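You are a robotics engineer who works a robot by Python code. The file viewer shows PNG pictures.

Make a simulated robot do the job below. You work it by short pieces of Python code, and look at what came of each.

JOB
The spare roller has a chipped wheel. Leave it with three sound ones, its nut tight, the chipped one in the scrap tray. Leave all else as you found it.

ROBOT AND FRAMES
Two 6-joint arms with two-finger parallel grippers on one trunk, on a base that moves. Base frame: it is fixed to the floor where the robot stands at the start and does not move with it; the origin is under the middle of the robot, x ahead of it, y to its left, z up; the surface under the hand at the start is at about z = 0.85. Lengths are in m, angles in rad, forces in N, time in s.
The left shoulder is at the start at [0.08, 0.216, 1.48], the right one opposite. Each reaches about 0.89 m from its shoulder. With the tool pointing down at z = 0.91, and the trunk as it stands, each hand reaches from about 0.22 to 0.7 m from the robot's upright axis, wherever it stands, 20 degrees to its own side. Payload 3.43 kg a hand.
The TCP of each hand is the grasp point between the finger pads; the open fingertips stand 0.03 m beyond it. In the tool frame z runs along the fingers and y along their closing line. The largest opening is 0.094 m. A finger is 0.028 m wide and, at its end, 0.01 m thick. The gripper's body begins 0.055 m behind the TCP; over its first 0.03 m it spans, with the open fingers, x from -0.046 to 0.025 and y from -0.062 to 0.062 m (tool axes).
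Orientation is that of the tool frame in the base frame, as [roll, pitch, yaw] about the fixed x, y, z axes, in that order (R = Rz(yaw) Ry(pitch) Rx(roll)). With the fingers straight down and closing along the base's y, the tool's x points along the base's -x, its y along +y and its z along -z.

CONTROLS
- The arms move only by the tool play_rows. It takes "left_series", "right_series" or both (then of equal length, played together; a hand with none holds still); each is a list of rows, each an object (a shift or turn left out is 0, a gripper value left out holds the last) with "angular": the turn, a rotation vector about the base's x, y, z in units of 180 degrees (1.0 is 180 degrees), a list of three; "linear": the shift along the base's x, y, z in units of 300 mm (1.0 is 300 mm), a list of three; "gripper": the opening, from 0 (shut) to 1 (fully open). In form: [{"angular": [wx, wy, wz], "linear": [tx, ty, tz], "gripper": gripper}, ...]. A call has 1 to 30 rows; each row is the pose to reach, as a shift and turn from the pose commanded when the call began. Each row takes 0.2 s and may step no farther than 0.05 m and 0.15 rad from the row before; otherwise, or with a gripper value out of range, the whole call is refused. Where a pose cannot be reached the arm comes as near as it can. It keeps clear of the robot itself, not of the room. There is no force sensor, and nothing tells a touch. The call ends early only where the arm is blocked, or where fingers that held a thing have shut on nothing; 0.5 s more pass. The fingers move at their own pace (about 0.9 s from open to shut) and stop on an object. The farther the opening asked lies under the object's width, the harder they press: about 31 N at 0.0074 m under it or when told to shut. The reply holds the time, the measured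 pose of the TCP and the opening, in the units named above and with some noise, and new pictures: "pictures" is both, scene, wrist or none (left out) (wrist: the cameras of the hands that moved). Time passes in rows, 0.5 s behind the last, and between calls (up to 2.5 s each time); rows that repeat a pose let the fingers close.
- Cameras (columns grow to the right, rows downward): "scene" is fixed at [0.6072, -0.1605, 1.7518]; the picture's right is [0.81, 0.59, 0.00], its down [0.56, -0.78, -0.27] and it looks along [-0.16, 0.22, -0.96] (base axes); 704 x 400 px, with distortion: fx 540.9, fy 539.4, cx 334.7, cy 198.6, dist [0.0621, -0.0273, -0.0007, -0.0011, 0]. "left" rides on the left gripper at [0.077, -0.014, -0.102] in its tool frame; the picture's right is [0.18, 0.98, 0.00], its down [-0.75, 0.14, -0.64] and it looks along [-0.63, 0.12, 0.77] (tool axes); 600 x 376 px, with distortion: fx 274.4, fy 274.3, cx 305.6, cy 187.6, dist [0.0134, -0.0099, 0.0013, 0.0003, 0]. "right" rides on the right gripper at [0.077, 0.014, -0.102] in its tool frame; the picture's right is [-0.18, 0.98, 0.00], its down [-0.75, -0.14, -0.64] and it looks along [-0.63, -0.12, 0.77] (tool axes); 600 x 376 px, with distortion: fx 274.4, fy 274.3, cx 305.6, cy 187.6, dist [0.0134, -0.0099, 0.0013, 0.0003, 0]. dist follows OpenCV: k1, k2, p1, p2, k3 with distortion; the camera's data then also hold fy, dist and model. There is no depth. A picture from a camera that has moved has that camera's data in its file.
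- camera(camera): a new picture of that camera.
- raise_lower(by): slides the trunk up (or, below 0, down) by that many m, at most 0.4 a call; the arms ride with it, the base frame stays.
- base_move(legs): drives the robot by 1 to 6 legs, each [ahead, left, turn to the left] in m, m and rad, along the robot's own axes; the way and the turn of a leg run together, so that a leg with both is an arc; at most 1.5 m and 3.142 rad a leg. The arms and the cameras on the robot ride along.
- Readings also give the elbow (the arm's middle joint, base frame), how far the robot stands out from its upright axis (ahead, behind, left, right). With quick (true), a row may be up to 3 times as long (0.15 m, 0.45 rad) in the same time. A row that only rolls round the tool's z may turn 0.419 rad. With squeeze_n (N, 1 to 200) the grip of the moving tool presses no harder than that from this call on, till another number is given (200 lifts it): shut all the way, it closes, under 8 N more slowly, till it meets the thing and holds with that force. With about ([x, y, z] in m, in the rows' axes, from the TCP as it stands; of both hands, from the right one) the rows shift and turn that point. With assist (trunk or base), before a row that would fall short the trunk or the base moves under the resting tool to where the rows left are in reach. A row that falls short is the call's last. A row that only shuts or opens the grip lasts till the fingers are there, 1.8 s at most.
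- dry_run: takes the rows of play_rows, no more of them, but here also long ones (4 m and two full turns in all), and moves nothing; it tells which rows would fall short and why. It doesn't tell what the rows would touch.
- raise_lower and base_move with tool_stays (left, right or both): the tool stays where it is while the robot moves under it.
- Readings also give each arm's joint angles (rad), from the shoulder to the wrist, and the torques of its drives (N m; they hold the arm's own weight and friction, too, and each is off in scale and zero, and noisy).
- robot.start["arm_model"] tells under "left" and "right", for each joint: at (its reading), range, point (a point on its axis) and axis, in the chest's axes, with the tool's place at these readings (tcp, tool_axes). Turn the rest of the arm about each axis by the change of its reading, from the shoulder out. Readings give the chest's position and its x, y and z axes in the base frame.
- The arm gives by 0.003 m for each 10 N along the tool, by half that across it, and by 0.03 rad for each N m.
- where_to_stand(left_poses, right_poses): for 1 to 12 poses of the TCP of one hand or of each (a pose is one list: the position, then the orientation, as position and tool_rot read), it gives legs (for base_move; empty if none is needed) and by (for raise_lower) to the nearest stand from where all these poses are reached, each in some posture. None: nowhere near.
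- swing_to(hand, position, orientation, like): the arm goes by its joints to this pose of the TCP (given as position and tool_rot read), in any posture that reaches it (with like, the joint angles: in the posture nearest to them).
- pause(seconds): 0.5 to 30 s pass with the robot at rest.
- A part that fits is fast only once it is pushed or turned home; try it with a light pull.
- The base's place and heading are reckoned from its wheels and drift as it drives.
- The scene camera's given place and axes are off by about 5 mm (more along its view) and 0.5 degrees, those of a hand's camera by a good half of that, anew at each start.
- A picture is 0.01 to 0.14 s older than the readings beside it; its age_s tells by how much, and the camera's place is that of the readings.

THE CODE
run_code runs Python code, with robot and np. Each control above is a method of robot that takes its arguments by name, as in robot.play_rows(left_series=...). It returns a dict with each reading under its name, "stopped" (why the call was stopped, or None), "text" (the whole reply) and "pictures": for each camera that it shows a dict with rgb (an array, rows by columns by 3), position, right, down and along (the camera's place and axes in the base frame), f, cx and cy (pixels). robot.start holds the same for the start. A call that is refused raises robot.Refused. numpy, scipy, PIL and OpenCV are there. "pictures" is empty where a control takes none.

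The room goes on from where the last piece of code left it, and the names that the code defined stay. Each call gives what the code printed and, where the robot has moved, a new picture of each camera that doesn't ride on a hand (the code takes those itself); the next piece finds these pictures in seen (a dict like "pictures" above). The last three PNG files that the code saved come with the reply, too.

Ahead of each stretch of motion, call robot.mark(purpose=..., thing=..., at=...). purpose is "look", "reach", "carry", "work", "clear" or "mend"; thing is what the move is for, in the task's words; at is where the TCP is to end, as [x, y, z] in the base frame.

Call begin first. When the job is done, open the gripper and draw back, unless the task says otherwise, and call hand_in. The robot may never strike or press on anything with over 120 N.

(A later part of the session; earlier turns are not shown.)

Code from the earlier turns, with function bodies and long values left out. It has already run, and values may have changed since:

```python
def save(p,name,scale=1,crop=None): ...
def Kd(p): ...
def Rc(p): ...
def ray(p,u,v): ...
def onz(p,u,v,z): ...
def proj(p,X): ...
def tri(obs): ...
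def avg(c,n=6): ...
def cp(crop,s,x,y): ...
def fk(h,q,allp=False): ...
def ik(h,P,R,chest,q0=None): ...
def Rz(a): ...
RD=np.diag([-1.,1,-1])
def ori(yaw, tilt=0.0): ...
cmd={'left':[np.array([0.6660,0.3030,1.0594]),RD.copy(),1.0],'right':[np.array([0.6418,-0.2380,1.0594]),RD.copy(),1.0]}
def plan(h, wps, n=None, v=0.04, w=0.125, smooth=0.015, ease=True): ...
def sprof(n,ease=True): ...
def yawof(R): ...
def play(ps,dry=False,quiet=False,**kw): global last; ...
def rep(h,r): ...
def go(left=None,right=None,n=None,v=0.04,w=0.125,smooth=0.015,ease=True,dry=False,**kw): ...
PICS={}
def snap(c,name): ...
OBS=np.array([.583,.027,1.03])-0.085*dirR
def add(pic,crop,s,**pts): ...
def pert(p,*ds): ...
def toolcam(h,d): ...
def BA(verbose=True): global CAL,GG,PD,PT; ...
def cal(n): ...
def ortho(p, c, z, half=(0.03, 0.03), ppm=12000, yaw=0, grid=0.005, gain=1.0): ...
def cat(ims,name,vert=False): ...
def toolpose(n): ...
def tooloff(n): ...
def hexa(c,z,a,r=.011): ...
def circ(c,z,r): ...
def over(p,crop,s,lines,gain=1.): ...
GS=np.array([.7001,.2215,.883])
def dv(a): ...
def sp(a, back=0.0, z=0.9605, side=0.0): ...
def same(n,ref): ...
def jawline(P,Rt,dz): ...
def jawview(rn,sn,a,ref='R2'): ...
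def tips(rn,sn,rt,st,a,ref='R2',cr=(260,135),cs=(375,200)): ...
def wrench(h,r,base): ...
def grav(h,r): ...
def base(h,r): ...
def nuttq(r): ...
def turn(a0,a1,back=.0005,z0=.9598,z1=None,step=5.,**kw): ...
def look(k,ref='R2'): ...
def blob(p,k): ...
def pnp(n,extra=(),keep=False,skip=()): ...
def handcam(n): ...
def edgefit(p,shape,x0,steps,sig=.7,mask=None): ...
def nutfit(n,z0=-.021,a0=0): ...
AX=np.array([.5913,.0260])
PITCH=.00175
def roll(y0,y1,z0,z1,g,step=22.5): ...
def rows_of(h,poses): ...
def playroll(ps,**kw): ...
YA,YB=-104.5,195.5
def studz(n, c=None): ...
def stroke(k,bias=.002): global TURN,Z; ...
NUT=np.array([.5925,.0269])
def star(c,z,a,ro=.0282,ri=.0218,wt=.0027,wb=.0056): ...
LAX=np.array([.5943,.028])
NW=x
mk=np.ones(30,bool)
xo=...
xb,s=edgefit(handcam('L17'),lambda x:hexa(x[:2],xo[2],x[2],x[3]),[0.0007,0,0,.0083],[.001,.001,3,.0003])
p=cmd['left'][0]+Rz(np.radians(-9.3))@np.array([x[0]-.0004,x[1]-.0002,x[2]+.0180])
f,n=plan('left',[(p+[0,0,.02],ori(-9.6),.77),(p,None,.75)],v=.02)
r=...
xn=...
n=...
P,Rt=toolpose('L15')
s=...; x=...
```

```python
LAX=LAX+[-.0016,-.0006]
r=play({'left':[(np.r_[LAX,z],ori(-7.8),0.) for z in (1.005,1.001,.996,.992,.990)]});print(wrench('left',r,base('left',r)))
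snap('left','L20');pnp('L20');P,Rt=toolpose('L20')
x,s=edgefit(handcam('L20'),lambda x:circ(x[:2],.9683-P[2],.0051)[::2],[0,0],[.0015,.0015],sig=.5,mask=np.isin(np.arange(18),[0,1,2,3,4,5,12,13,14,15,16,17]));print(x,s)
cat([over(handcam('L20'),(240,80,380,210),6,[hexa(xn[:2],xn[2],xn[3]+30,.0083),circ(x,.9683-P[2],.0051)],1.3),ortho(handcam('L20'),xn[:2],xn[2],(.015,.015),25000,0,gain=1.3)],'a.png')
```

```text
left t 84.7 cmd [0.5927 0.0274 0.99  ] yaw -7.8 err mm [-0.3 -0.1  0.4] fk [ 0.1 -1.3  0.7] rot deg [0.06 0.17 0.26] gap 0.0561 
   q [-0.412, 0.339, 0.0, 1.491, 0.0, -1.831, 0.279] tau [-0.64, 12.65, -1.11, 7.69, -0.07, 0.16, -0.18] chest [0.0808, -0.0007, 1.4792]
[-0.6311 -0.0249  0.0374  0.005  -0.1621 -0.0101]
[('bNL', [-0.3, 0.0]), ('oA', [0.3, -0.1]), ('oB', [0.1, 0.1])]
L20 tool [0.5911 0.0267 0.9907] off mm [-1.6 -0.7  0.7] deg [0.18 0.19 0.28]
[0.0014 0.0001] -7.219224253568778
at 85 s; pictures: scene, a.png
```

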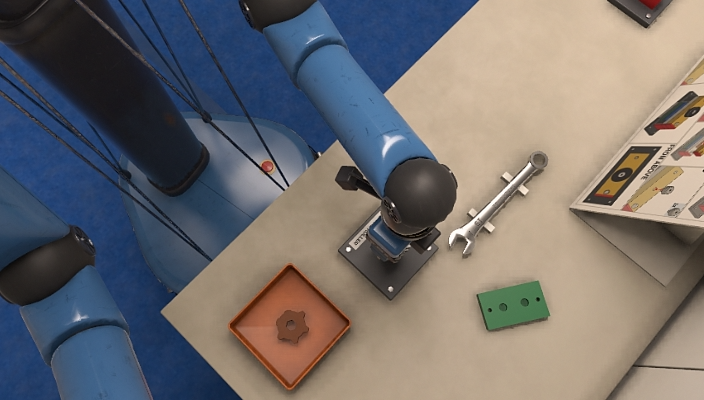

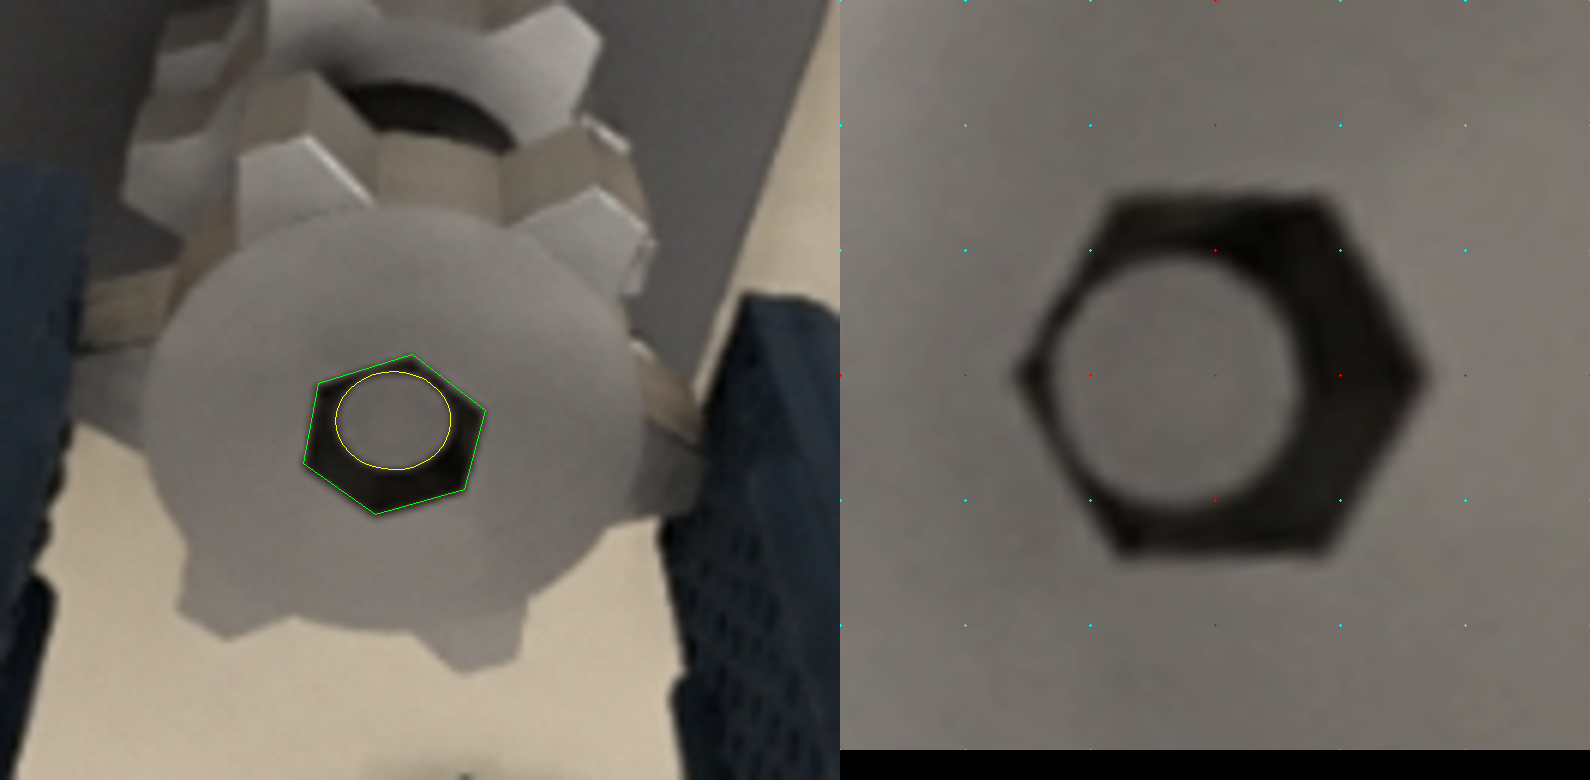

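```python
LAX=LAX+[.0004,0]
r=play({'left':[(np.r_[LAX,z],ori(-7.9),0.) for z in (.988,.985,.982)]});w=wrench('left',r,base('left',r));print(w)
if w[2]>-4:
    r=play({'left':[(np.r_[LAX,z],ori(-7.9),0.) for z in (.978,.974,.9718)]});print(wrench('left',r,base('left',r)))
snap('left','L21');pnp('L21')
cat([over(handcam(n),(240,80,380,210),6,[],1.4) for n in ('L15','L21')],'a.png')
```

```text
left t 85.8 cmd [0.5931 0.0274 0.982 ] yaw -7.9 err mm [-0.5 -0.1 -0.5] fk [-1.3 -1.3 -0.5] rot deg [0.06 0.17 0.13] gap 0.0561 
   q [-0.412, 0.335, 0.0, 1.468, 0.0, -1.806, 0.278] tau [-0.02, 13.59, -1.37, 7.82, -0.13, 0.25, -0.21] chest [0.0804, -0.0009, 1.4792]
[ 2.1803  0.2511  0.3758 -0.025   0.3042 -0.0396]
left t 86.6 cmd [0.5931 0.0274 0.9718] yaw -7.9 err mm [-0.3 -0.2  3. ] fk [-2.5  0.4  2.4] rot deg [0.05 0.11 0.13] gap 0.0561 
   q [-0.41, 0.333, 0.0, 1.447, 0.002, -1.784, 0.278] tau [-1.08, 11.06, -1.02, 5.9, -0.03, 0.42, -0.12] chest [0.0791, 0.0002, 1.4795]
[ 2.384  -2.4927 -6.1776  0.3572  0.2447  0.0484]
[('bNL', [-0.2, 0.2]), ('oA', [0.2, -0.1]), ('oB', [-0.0, -0.0])]
L21 tool [0.5906 0.0268 0.9762] off mm [-2.5 -0.6  4.4] deg [0.06 0.1  0.32]
at 87 s; pictures: scene, a.png
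```

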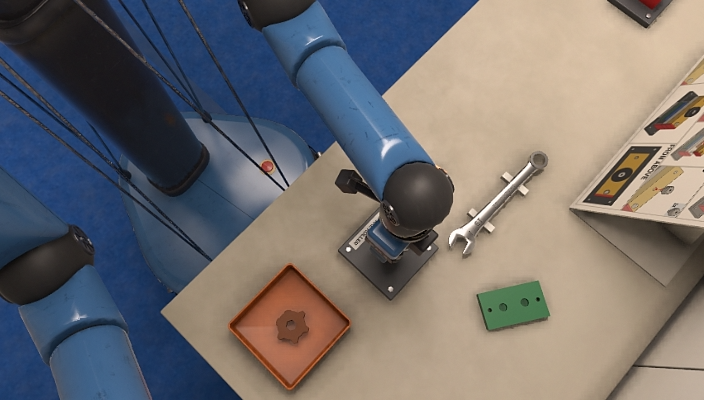

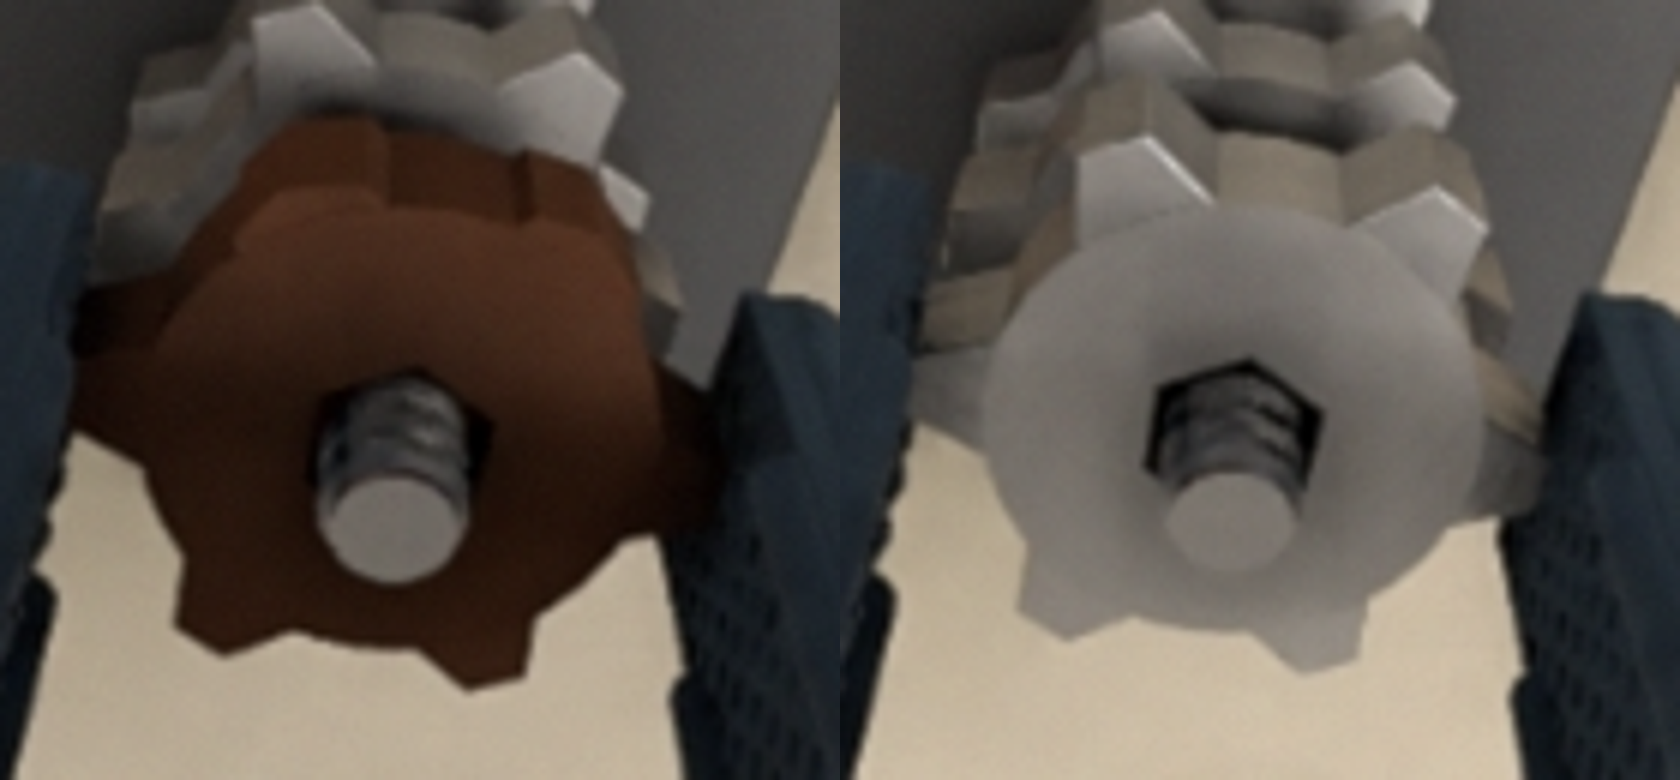

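```python
robot.mark(purpose='clear',thing='new wheel on the roller',at=[NUT[0],NUT[1],1.015])
r=play({'left':[(cmd['left'][0].copy(),ori(-7.9),.76)]},quiet=True)
robot.mark(purpose='carry',thing='nut back onto the stud',at=[NUT[0],NUT[1],.992])
fl,nl=plan('left',[(np.r_[LAX,1.018],None,.76),([.615,.11,1.015],ori(-35),.7),(GS+[0,0,.07],ori(-99.5),.5)],smooth=.012)
fr,nr=plan('right',[(np.r_[AX+[0,-.02],1.022],ori(YB-3),None),(np.r_[AX,1.006],ori(YB),None)])
n=max(nl,nr)+2
pl=[fl(s) for s in sprof(n)];pr=[fr(s) for s in sprof(n)**1.3]
print([round(np.linalg.norm(a[0]-b[0]),3) for a,b in zip(pl,pr)])
play({'left':pl,'right':pr},dry=True)
r=play({'left':pl,'right':pr})
snap('right','R22');pnp('R22');snap('left','L22');pnp('L22')
cat([over(cal('R22'),(240,60,370,200),6,[],1.3),over(cal('R22'),(240,60,370,200),6,[star(NUT,.9545,22),circ(NUT,.9683,.0051)],1.3)],'a.png');save(PICS['L22'],'b.png',2)
```

```text
[np.float64(0.396), np.float64(0.384), np.float64(0.384), np.float64(0.384), np.float64(0.382), np.float64(0.379), np.float64(0.372), np.float64(0.359), np.float64(0.346), np.float64(0.332), np.float64(0.318), np.float64(0.303), np.float64(0.289), np.float64(0.274), np.float64(0.26), np.float64(0.246), np.float64(0.235), np.float64(0.23)]
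18 every row is in reach
left t 91.7 cmd [0.7001 0.2215 0.953 ] yaw -99.5 err mm [-0.3 -0.9 -0.7] fk [-0.3  0.4 -0.3] rot deg [-0.09  0.17 -0.11] gap 0.0474 
   q [0.012, 0.555, 0.0, 1.026, 0.002, -1.583, -1.752] tau [-0.71, 14.75, -0.59, 7.87, -0.16, 0.11, -0.15] chest [0.0801, 0.0001, 1.4796]
right t 91.7 cmd [0.5913 0.026  1.006 ] yaw -164.5 err mm [-0.1 -0.7 -1.5] fk [-0.6 -0.1 -1.6] rot deg [ 0.09  0.02 -0.14] gap 0.0183 
   q [-0.51, 0.408, 0.0, 1.428, 0.002, -1.836, -2.901] tau [0.31, 21.42, 0.58, 10.34, 0.07, 0.11, 0.19] chest [0.0801, 0.0001, 1.4796]
[('bNL', [0.6, 0.2]), ('bFR', [-0.1, 0.1]), ('oA', [-0.1, -0.1]), ('oB', [-0.1, -0.2])]
R22 tool [0.5927 0.0252 1.0051] off mm [ 1.4 -0.8 -0.9] deg [ 0.22  0.08 -0.25]
[('oA', [0.1, 0.0]), ('oB', [-0.0, -0.0]), ('gs2', [0.0, 0.0])]
L22 tool [0.6995 0.2216 0.9521] off mm [-0.6  0.1 -0.9] deg [-0.03  0.07 -0.2 ]
at 92 s; pictures: scene, a.png, b.png
```

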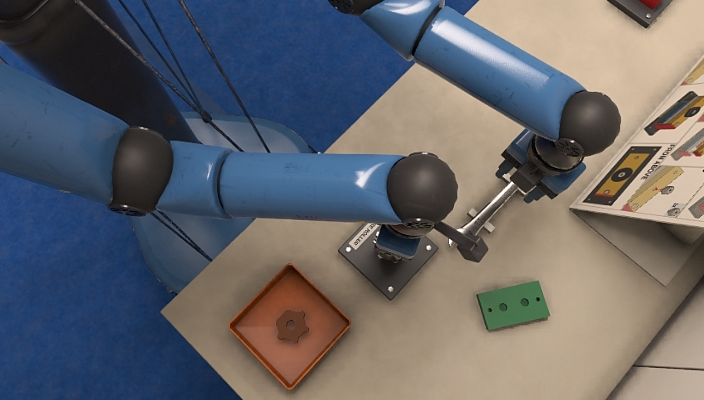

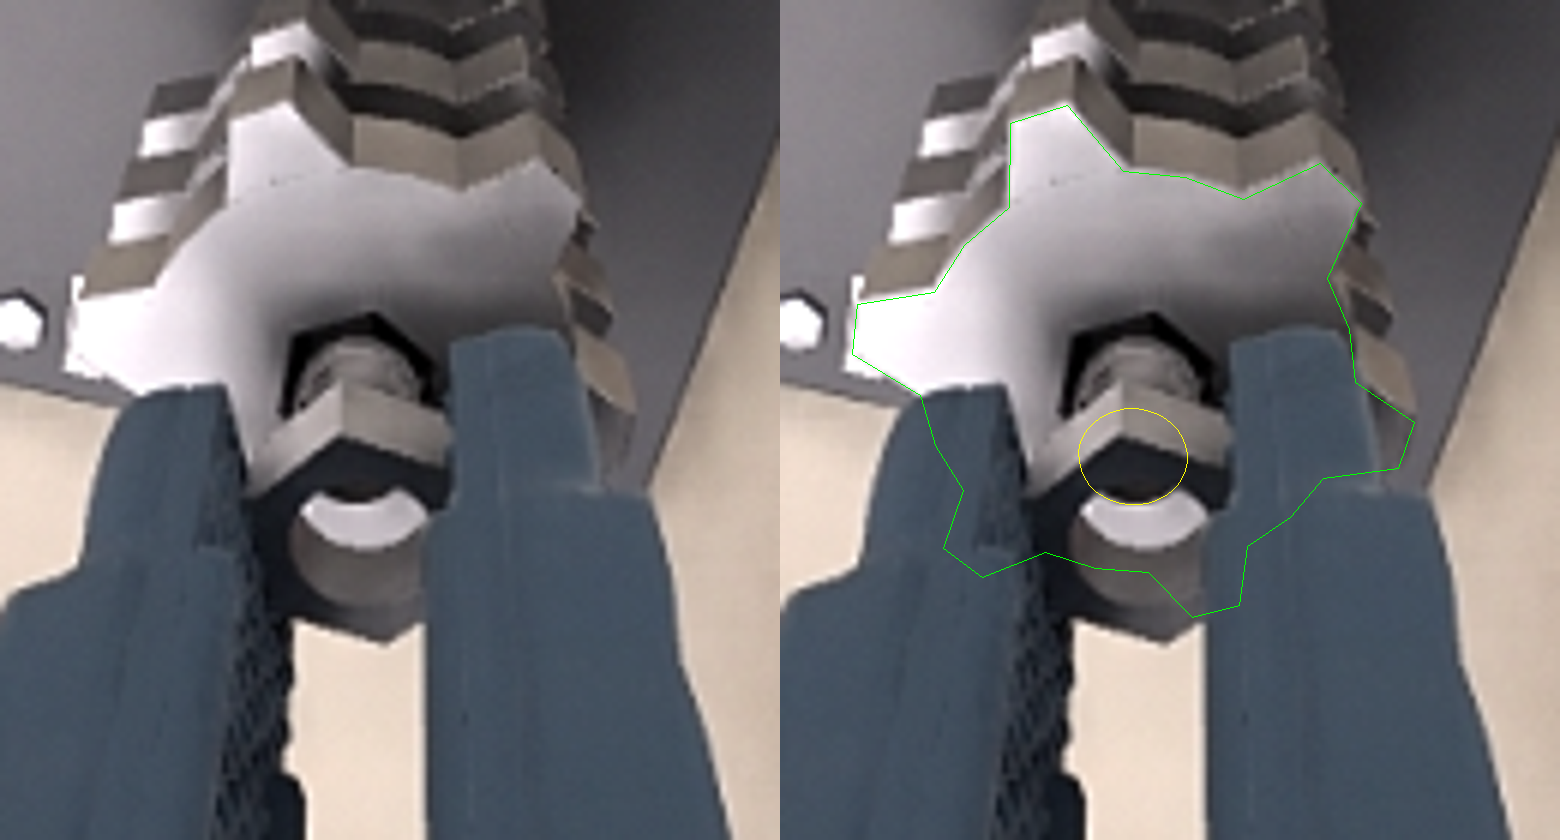

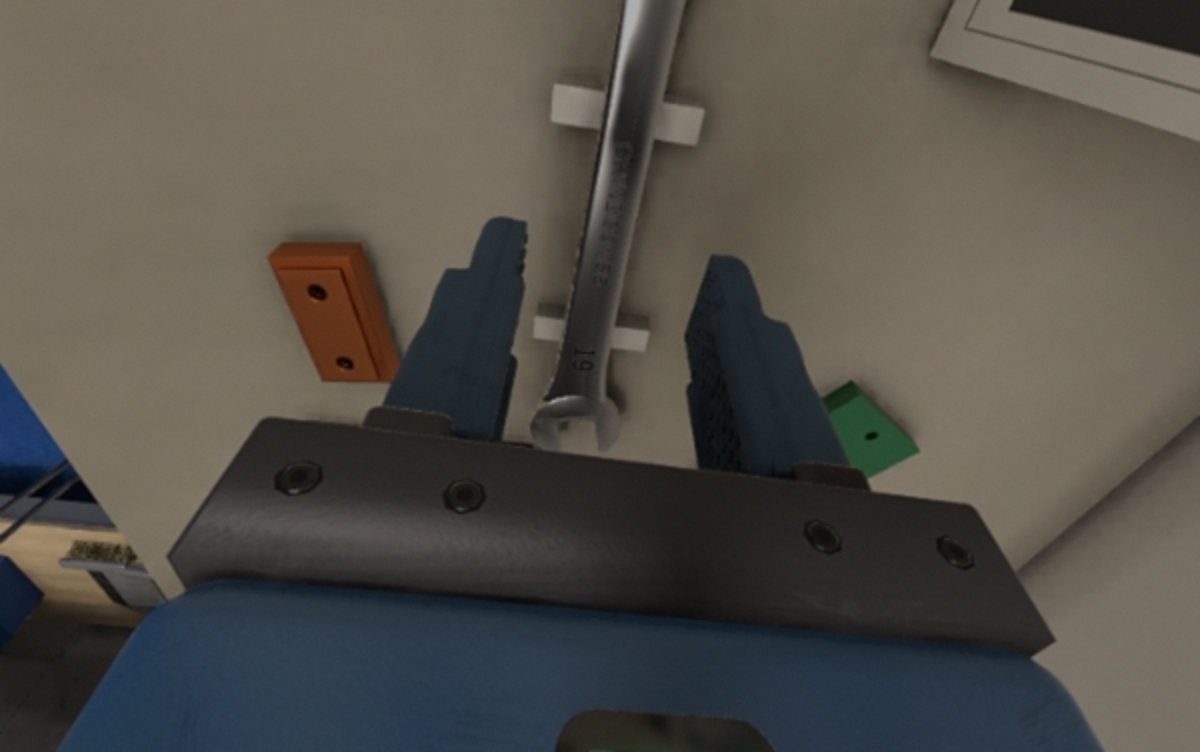

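```python
AX=np.array([.5911,.0271])
r=play({'right':[(np.r_[AX,z],ori(YB),0.) for z in (1.004,1.001,.998,.995,.9925,.9912)]})
snap('right','R23');pnp('R23')
cat([over(cal(n),(250,90,360,200),7,[],1.5) for n in ('Rb5','R23')],'a.png')
```

```text
right t 93.2 cmd [0.5911 0.0271 0.9912] yaw -164.5 err mm [-0.4  0.6  1.8] fk [ 0.1 -1.1  0.1] rot deg [ 0.06  0.13 -0.14] gap 0.0183 
   q [-0.511, 0.408, 0.0, 1.388, 0.002, -1.799, -2.899] tau [0.42, 18.49, 0.18, 8.56, 0.12, 0.41, 0.14] chest [0.0799, -0.0007, 1.4792]
[('bNL', [0.7, 0.2]), ('bFR', [-0.1, 0.1]), ('oA', [-0.1, -0.1]), ('oB', [-0.1, -0.2])]
R23 tool [0.5929 0.0268 0.9929] off mm [ 1.8 -0.3  1.7] deg [ 0.    0.19 -0.28]
at 93 s; pictures: scene, a.png
```

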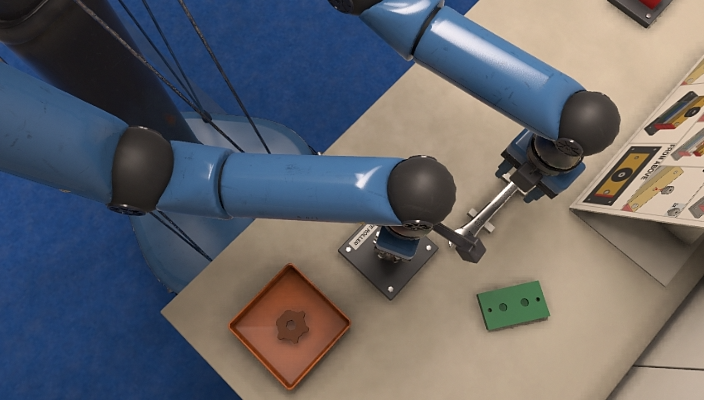

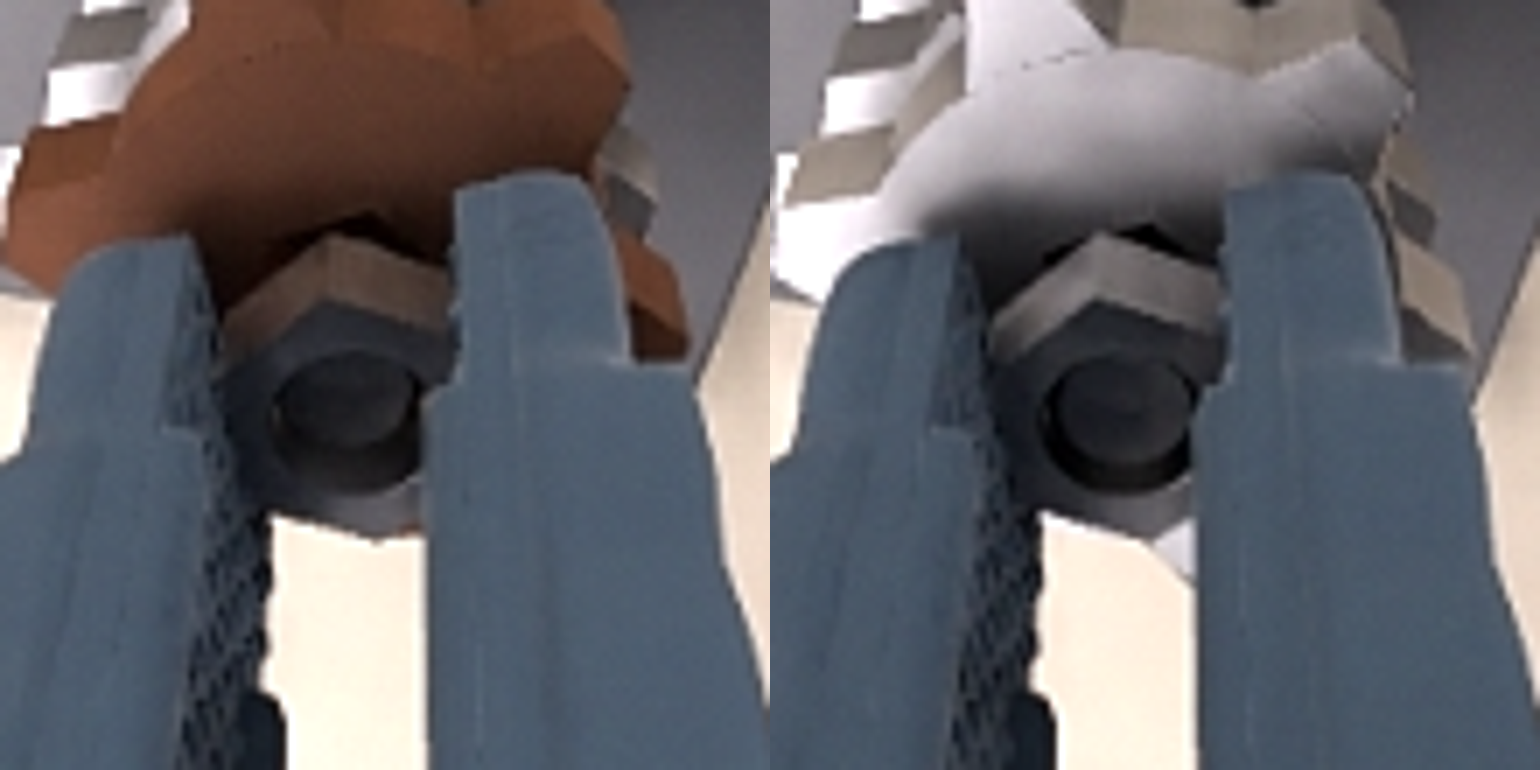

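```python
robot.mark(purpose='work',thing='screw the nut on',at=[NUT[0],NUT[1],.9865])
AX=np.array([.5910,.0268])
Z=.9912
r=playroll(roll(YB,YA,Z,Z-PITCH*300/360,0.));Z=cmd['right'][0][2];ON=300
snap('right','Rd1');pnp('Rd1')
cat([over(cal(n),(250,90,360,200),7,[],1.3) for n in ('Ra5','Rd1')],'a.png')
```

```text
right t 96.6 cmd [0.591  0.0268 0.9897] yaw -104.5 err mm [0.7 0.5 1. ] fk [ 1.3 -0.7  0.9] rot deg [-0.08 -0.07  0.13] gap 0.0183 
   q [-0.511, 0.408, 0.0, 1.386, -0.002, -1.792, 2.332] tau [-0.09, 19.44, 0.46, 8.1, 0.46, 0.32, 0.26] chest [0.0797, -0.0005, 1.4791]
[('bNL', [0.0, 0.2]), ('bFR', [0.1, -0.3])]
Rd1 tool [0.5927 0.0267 0.9902] off mm [ 1.7 -0.1  0.4] deg [-0.04  0.08  0.18]
at 97 s; pictures: scene, a.png
```

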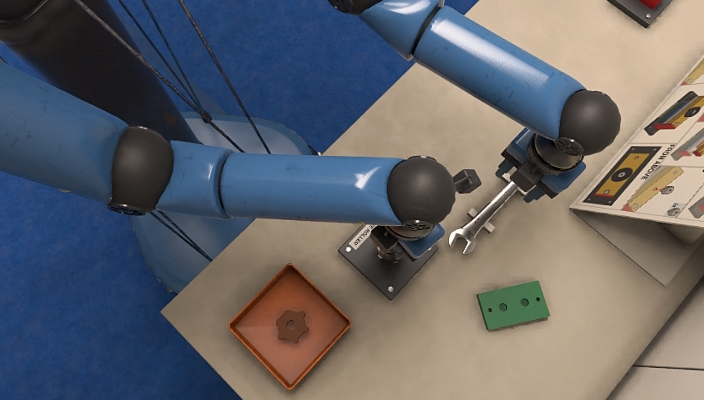

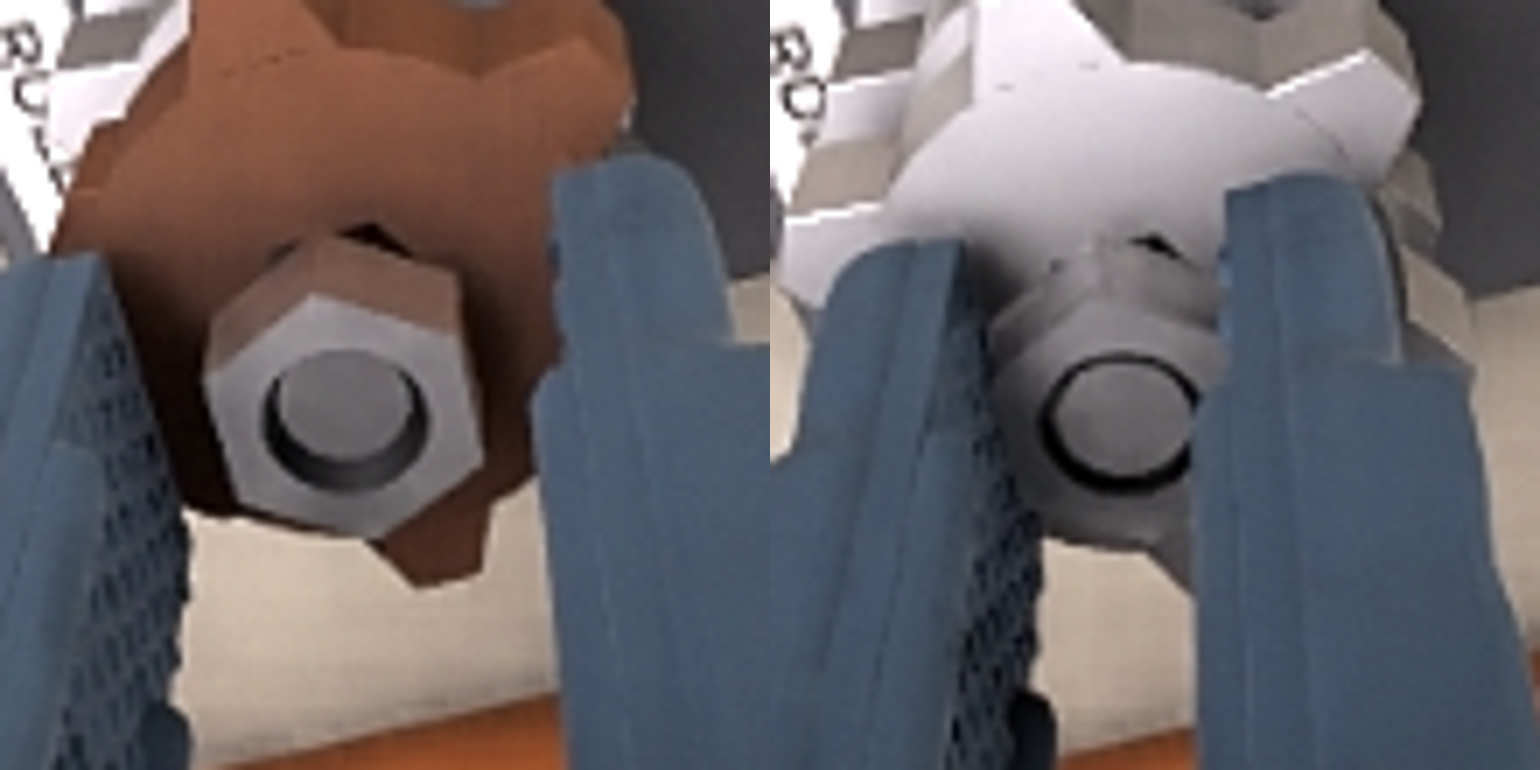

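```python
def onstroke(k,znew,ang=300):
    global Z,ON
    y0=yawof(cmd['right'][1])
    r=playroll([(cmd['right'][0].copy(),cmd['right'][1],.34)]+roll(y0,YB,Z,znew,.34),quiet=True);Z=znew
    snap('right','Re%d'%k);x=nutfit('Re%d'%k)
    if r['stopped'] or abs(x[3])>8: return [over(cal('Re%d'%k),(250,90,360,200),7,[],1.3)]
    r=playroll([(np.r_[AX,Z],ori(YB),0.)]+roll(YB,YB-ang,Z,Z-PITCH*ang/360,0.));Z=cmd['right'][0][2];ON+=ang
    snap('right','Rd%d'%k);pnp('Rd%d'%k);print('on',ON)
    return [over(cal('R%s%d'%(c,k)),(250,90,360,200),7,[],1.3) for c in 'ed']
cat(onstroke(2,.9906),'a.png')
if ON==600 and abs(last['right_joint torques'][6]-.17)<.2: cat(onstroke(3,Z),'b.png')
cat([ortho(handcam(n),[-.0008,0],-.02,(.012,.012),16000,0,0,gain=1.3) for n in ('R12','Rd3','Ra2','Rd2')],'c.png')
```

```text
Re2 nut in hand mm [  1.07  -0.12 -21.21] angle 0.7 score -5.75
right t 104.6 cmd [0.591  0.0268 0.9891] yaw -104.5 err mm [ 1.5  1.5 -0.1] fk [1.4 1.4 0.4] rot deg [ 0.1  -0.06  0.02] gap 0.0182 
   q [-0.511, 0.407, 0.0, 1.382, 0.002, -1.785, 2.335] tau [0.96, 22.7, 0.27, 9.69, -0.19, 0.22, 0.21] chest [0.0799, 0.0008, 1.4798]
[('bNL', [-0.0, 0.1]), ('bFR', [-0.0, -0.1])]
Rd2 tool [0.5927 0.0274 0.9883] off mm [ 1.7  0.6 -0.9] deg [ 0.14 -0.07 -0.04]
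on 600
Re3 nut in hand mm [  1.02  -0.61 -21.25] angle 1.0 score -5.79
right t 113.0 cmd [0.591  0.0268 0.9877] yaw -104.5 err mm [ 2.3  0.1 -1.6] fk [ 0.1  0.6 -0.4] rot deg [-0.03  0.1   0.02] gap 0.0182 
   q [-0.511, 0.405, 0.0, 1.377, 0.0, -1.782, 2.337] tau [0.58, 19.72, 0.81, 10.32, 0.06, -0.07, 0.19] chest [0.0795, 0.0009, 1.4801]
[('bNL', [0.0, -0.1]), ('bFR', [0.0, 0.1])]
Rd3 tool [0.5929 0.0278 0.9859] off mm [ 1.9  1.  -1.8] deg [ 0.06  0.13 -0.1 ]
on 900
at 113 s; pictures: scene, a.png, b.png, c.png
```

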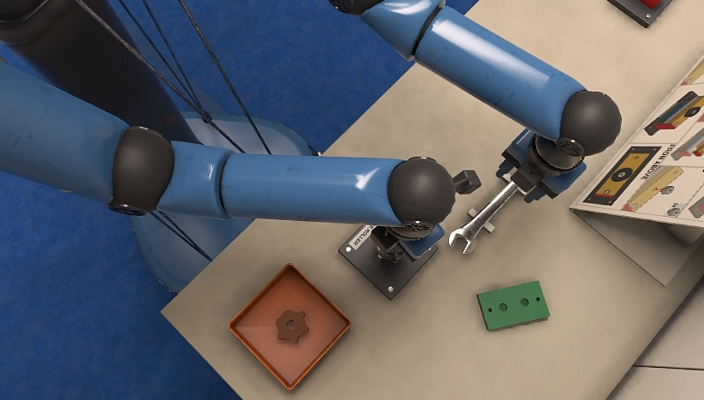

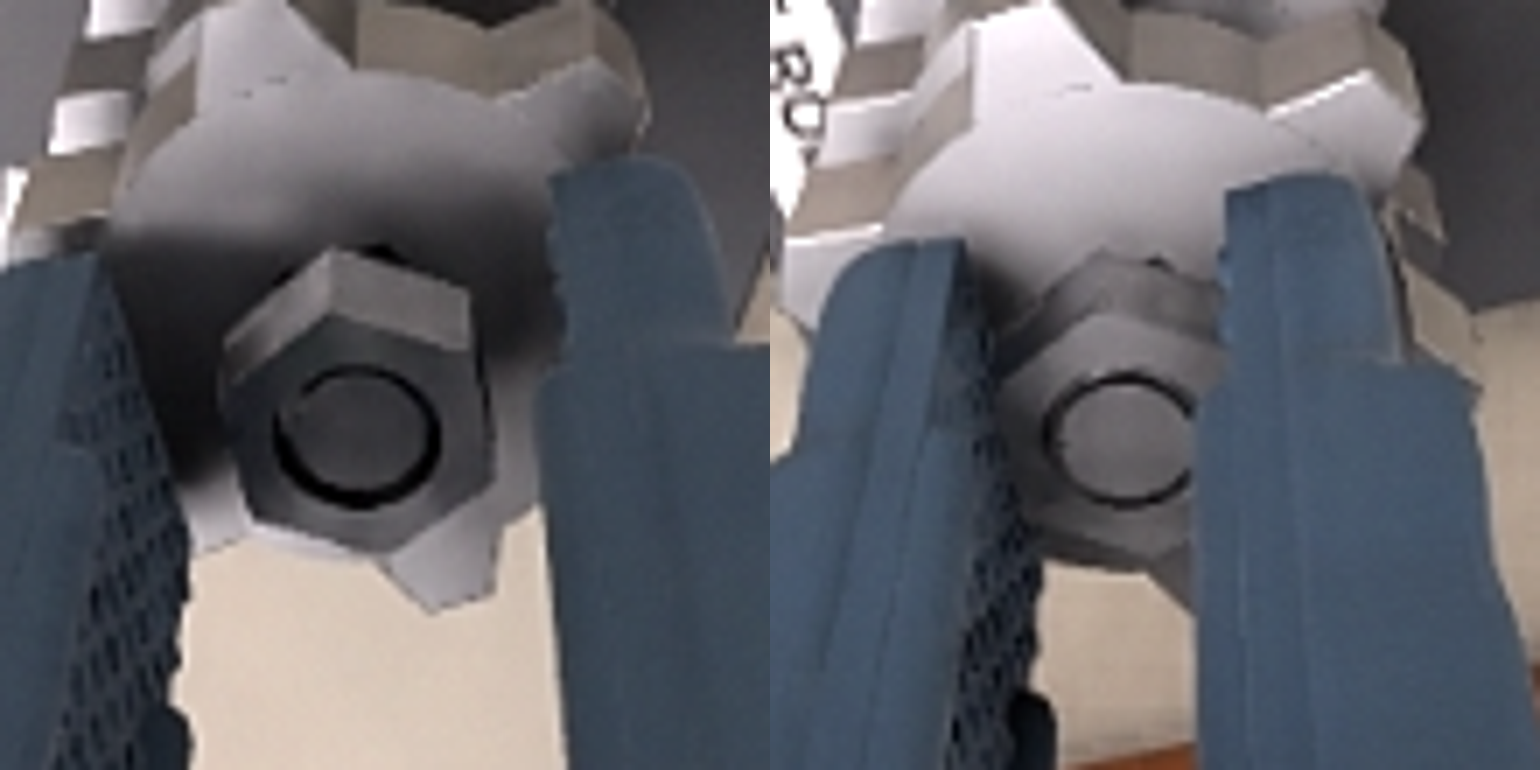

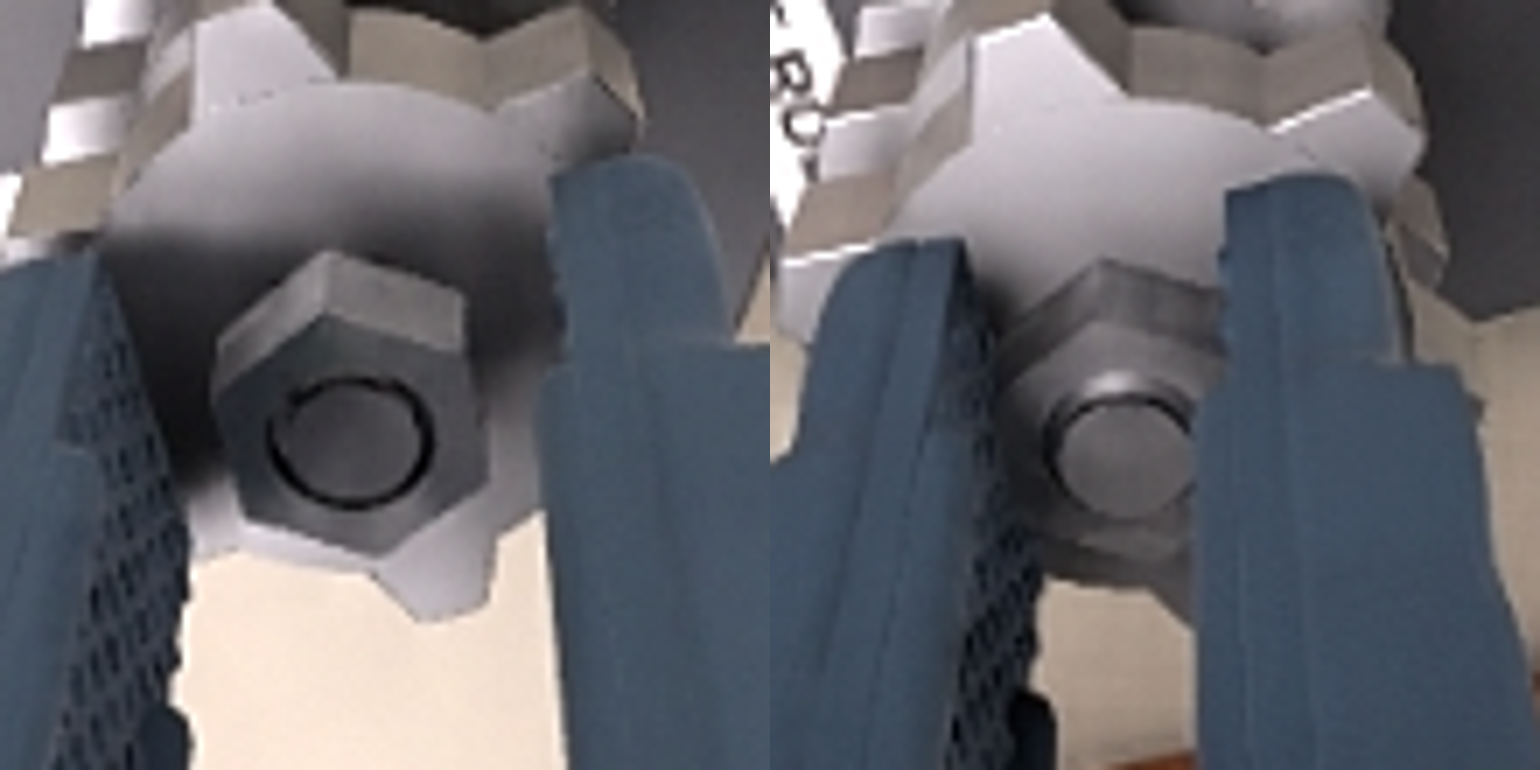

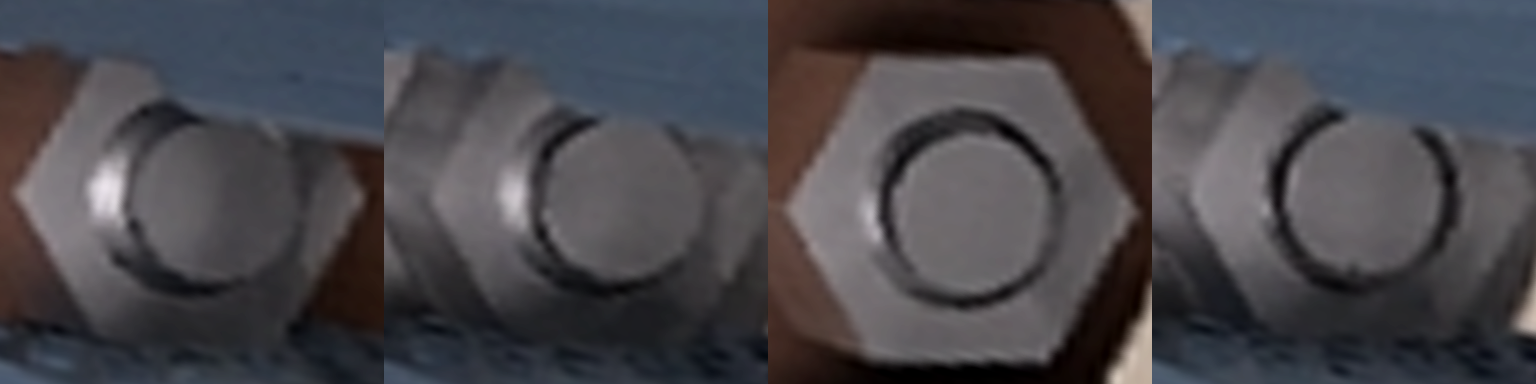

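```python
y=135.5;AX=np.array([.5909,.0264])
r=playroll([(cmd['right'][0].copy(),cmd['right'][1],.34)]+roll(YA,y,Z,.9882,.34),quiet=True);Z=.9882
snap('right','Re4');x=nutfit('Re4')
def protr(n):
    x=nutfit(n);s,sc=edgefit(handcam(n),lambda u:circ([x[0],x[1]+u[1]],x[2]+u[0],u[2])[::2],[.002,0,.0051],[.002,.0002,.0001],sig=.5,mask=np.isin(np.arange(18),range(4,14)));print(n,'stud',s*1e3,'edge',(s[0]*.63-s[2])*1e3,sc)
for n in ('R11','Ra2','Re4'): protr(n)
cat([ortho(handcam(n),[-.0008,0],-.02,(.012,.012),20000,0,0,gain=1.3) for n in ('R11','Re4','Ra2')],'c.png')
```

```text
Re4 nut in hand mm [ -0.48   0.03 -18.39] angle -0.9 score -6.72
R11 nut in hand mm [ -1.2   -1.7  -20.31] angle 0.2 score -6.50
R11 stud [1.0989 0.1371 5.0959] edge -4.403583739485458 -6.588586084731559
Ra2 nut in hand mm [ -1.    -1.06 -19.62] angle 0.1 score -6.95
Ra2 stud [ 1.2557 -0.0285  4.9917] edge -4.200583443638354 -7.26963122506967
Re4 nut in hand mm [ -0.48   0.03 -18.39] angle -0.9 score -6.72
Re4 stud [ 1.6193 -0.2683  4.9367] edge -3.9165867343675527 -13.816965382506798
at 117 s; pictures: scene, c.png
```

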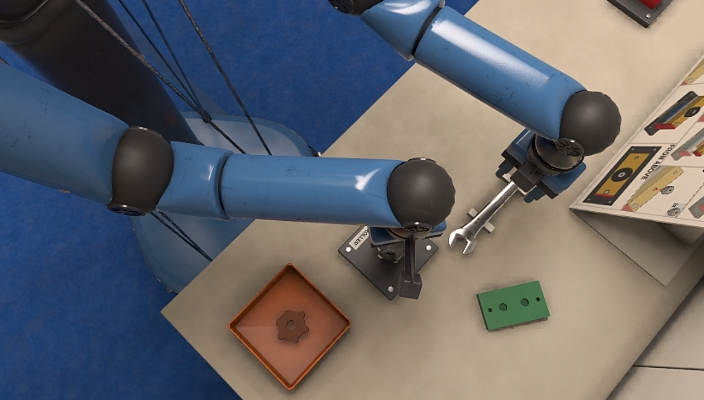

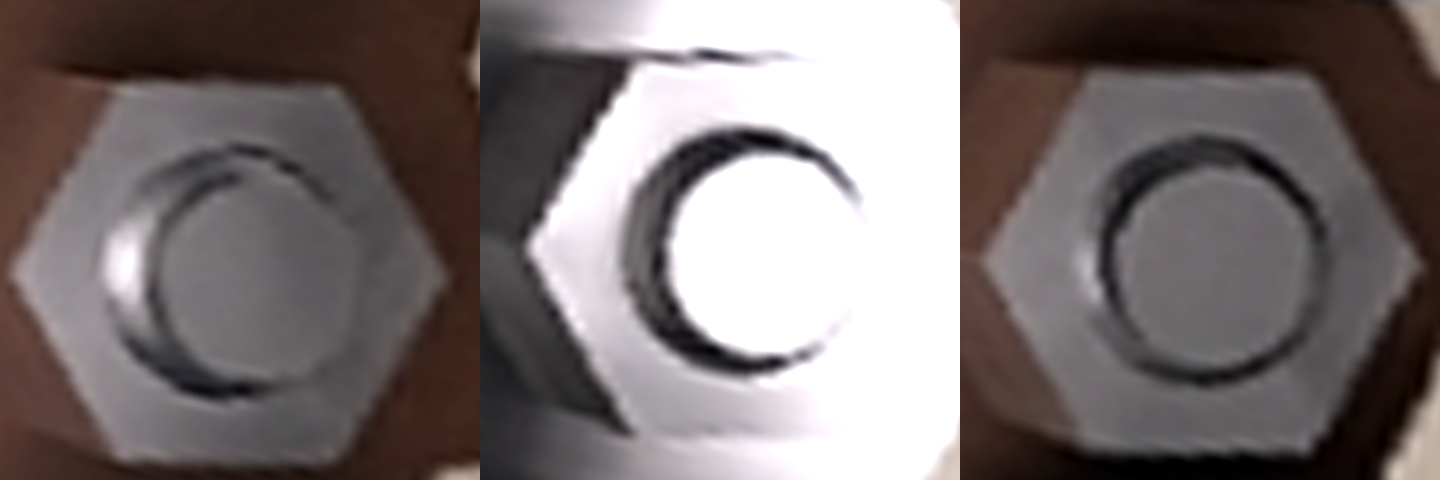

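```python
r=playroll([(np.r_[AX,Z],ori(y-.5),0.)]+roll(y-.5,y-85,Z,Z-PITCH*85/360,0.));y-=85;ON+=85;Z=cmd['right'][0][2]
for i in range(6):
    if abs(r['right_joint torques'][6]-.19)>.15 or r['right_finger_gap']>.0189 or r['stopped']: break
    r=playroll([(np.r_[AX,Z-PITCH*a/360],ori(y-a),0.) for a in (12.5,25)]);y-=25;ON+=25;Z=cmd['right'][0][2]
print(ON,y)
snap('right','Rd4');pnp('Rd4')
cat([over(cal('Rd4'),(250,90,360,200),7,[],1.),ortho(cal('Rd4'),NUT,.9655,(.02,.02),18000,y)],'a.png')
```

```text
right t 118.4 cmd [0.5909 0.0264 0.9878] yaw 50.5 err mm [0.6 0.3 0. ] fk [-0.9 -0.2 -1.5] rot deg [ 0.19 -0.04 -0.16] gap 0.0185 
   q [-0.511, 0.403, 0.0, 1.379, 0.002, -1.78, -0.368] tau [0.31, 21.36, 0.66, 10.45, -0.08, 0.09, 0.17] chest [0.0789, -0.0004, 1.4795]
right t 119.3 cmd [0.5909 0.0264 0.9877] yaw 25.5 err mm [0.5 0.4 0. ] fk [ 0.4 -0.2 -1.4] rot deg [ 0.06 -0.04 -0.14] gap 0.0185 
   q [-0.511, 0.401, 0.0, 1.384, 0.0, -1.782, 0.068] tau [0.57, 21.42, 0.28, 9.7, -0.1, -0.3, 0.22] chest [0.0804, 0.0002, 1.4789]
right t 120.5 cmd [0.5909 0.0264 0.9875] yaw 0.5 err mm [0.5 0.6 0.1] fk [-0.3  0.  -1.8] rot deg [-0.03 -0.06 -0.18] gap 0.0185 
   q [-0.513, 0.403, 0.0, 1.379, -0.002, -1.782, 0.508] tau [0.39, 23.71, 0.18, 10.94, -0.02, 0.27, 0.13] chest [0.0799, -0.0002, 1.4789]
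right t 121.3 cmd [0.5909 0.0264 0.9874] yaw -24.5 err mm [ 0.2  0.3 -1.1] fk [ 0.  -0.2 -0.6] rot deg [0.05 0.04 0.46] gap 0.0185 
   q [-0.511, 0.403, 0.0, 1.379, 0.0, -1.78, 0.93] tau [2.15, 22.89, 0.43, 11.4, -0.37, -0.13, 0.4] chest [0.0796, -0.0001, 1.48]
1060 -24.5
[('bNR', [-0.1, -0.0]), ('bFL', [0.1, -0.1]), ('gs1', [-0.0, 0.0])]
Rd4 tool [0.5915 0.0277 0.9868] off mm [ 0.6  1.3 -0.6] deg [ 0.03 -0.07  0.47]
at 121 s; pictures: scene, a.png
```

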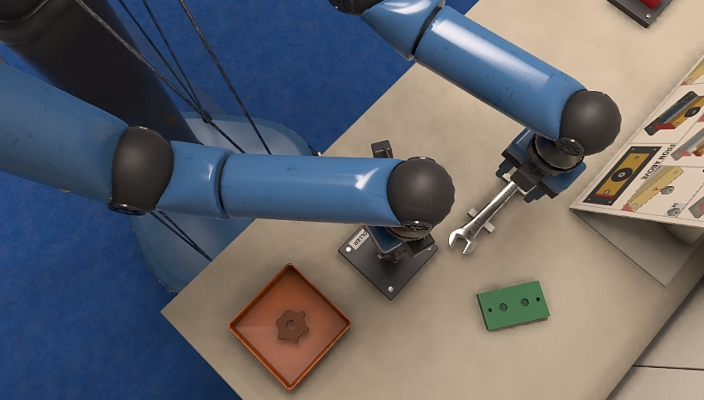

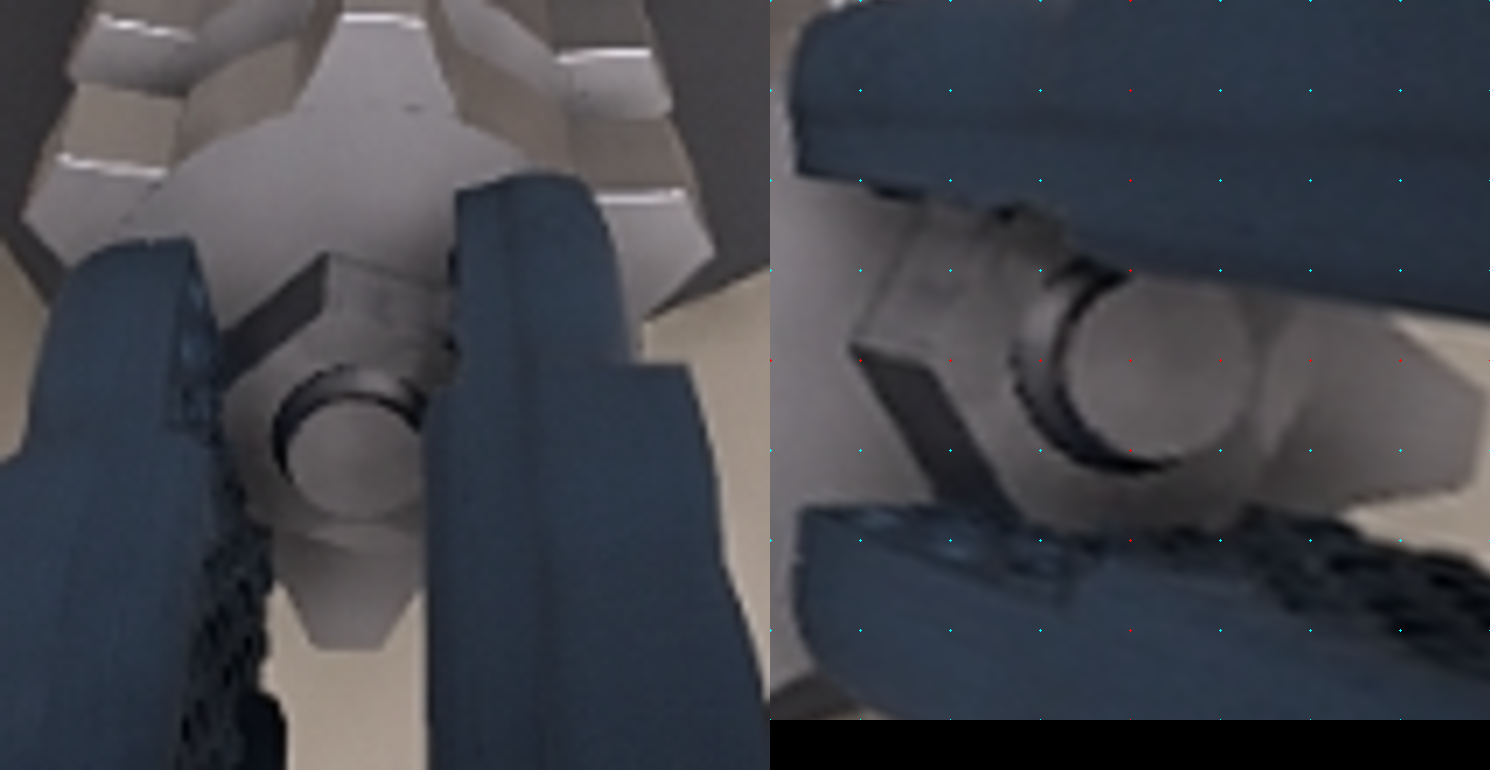

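```python
ortho(handcam('L22'),[.04,0],.866-.9521,(.1,.03),7000,0,.01).save('c.png')
robot.mark(purpose='clear',thing='nut',at=OBS.tolist())
r=play({'right':[(cmd['right'][0].copy(),cmd['right'][1],.36)]},quiet=True)
snap('right','R24');x=nutfit('R24');pnp('R24');NA=yawof(toolpose('R24')[1])+x[3];print('nut angle',NA)
cat([over(cal('R24'),(250,90,360,200),7,[],1.),ortho(cal('R24'),NUT,.9655,(.02,.02),18000,NA)],'b.png')
robot.mark(purpose='reach',thing='spanner',at=GS.tolist())
r=go(left=[(GS+[0,0,.03],None,.45),(GS,ori(-99.5),.4)],right=[(np.r_[AX,1.018],None,.4),(OBS+[.006,0,0],ori(70,25),.9)],w=.135,smooth=.01)
r=play({'left':[(GS,ori(-99.5),0.)]})
snap('right','R25');pnp('R25');snap('left','L25');snap('scene','S25')
cat([over(PICS[n],(230,0,400,240),3,[]) for n in ('L10','L25')]+[over(cal('R25'),(250,55,355,175),6,[])],'a.png')
```

```text
R24 nut in hand mm [  1.23   0.83 -21.1 ] angle 1.2 score -4.69
[('bNR', [-0.0, 0.1]), ('bFL', [0.2, -0.2]), ('gs1', [-0.1, 0.1]), ('gb1', [-0.1, 0.0])]
R24 tool [0.5907 0.0266 0.9872] off mm [-0.2  0.2 -0.3] deg [ 0.11  0.03 -0.12]
nut angle -23.401290185781118
left t 126.4 cmd [0.7001 0.2215 0.883 ] yaw -99.5 err mm [-0.1  0.9 -1.2] fk [-0.9  0.3  0.2] rot deg [ 0.25  0.11 -0.29] gap 0.0383 
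   q [0.01, 0.63, 0.0, 0.668, -0.003, -1.3, -1.749] tau [-0.62, 15.34, -1.28, 6.95, -0.13, 0.04, -0.19] chest [0.0806, 0.0001, 1.48]
right t 126.4 cmd [ 0.5599 -0.0529  1.03  ] yaw 70.0 err mm [ 1.3  0.5 -1.2] fk [ 0.3  0.5 -0.1] rot deg [ 0.12 -0.13  0.07] gap 0.0829 
   q [-0.216, 0.099, 0.0, 1.88, 0.372, -1.721, -0.902] tau [0.21, 14.36, 0.55, 10.4, 0.49, 0.45, 0.13] chest [0.0806, 0.0001, 1.48]
left t 127.1 cmd [0.7001 0.2215 0.883 ] yaw -99.5 err mm [ 0.1  0.9 -1.5] fk [-0.2  0.4  0.3] rot deg [ 0.25  0.11 -0.29] gap 0.019 
   q [0.01, 0.634, 0.0, 0.661, -0.003, -1.297, -1.749] tau [-0.46, 15.61, -0.99, 6.76, -0.13, 0.17, -0.18] chest [0.0805, 0.0002, 1.48]
[('bNL', [-0.2, 0.0]), ('bFR', [0.0, -0.1]), ('oA', [0.1, 0.1]), ('gs1', [0.0, 0.1]), ('gb1', [0.0, -0.1])]
R25 tool [ 0.5604 -0.0529  1.0294] off mm [ 0.5  0.  -0.6] deg [ 0.11 -0.15 -0.14]
at 127 s; pictures: scene, c.png, b.png, a.png
```

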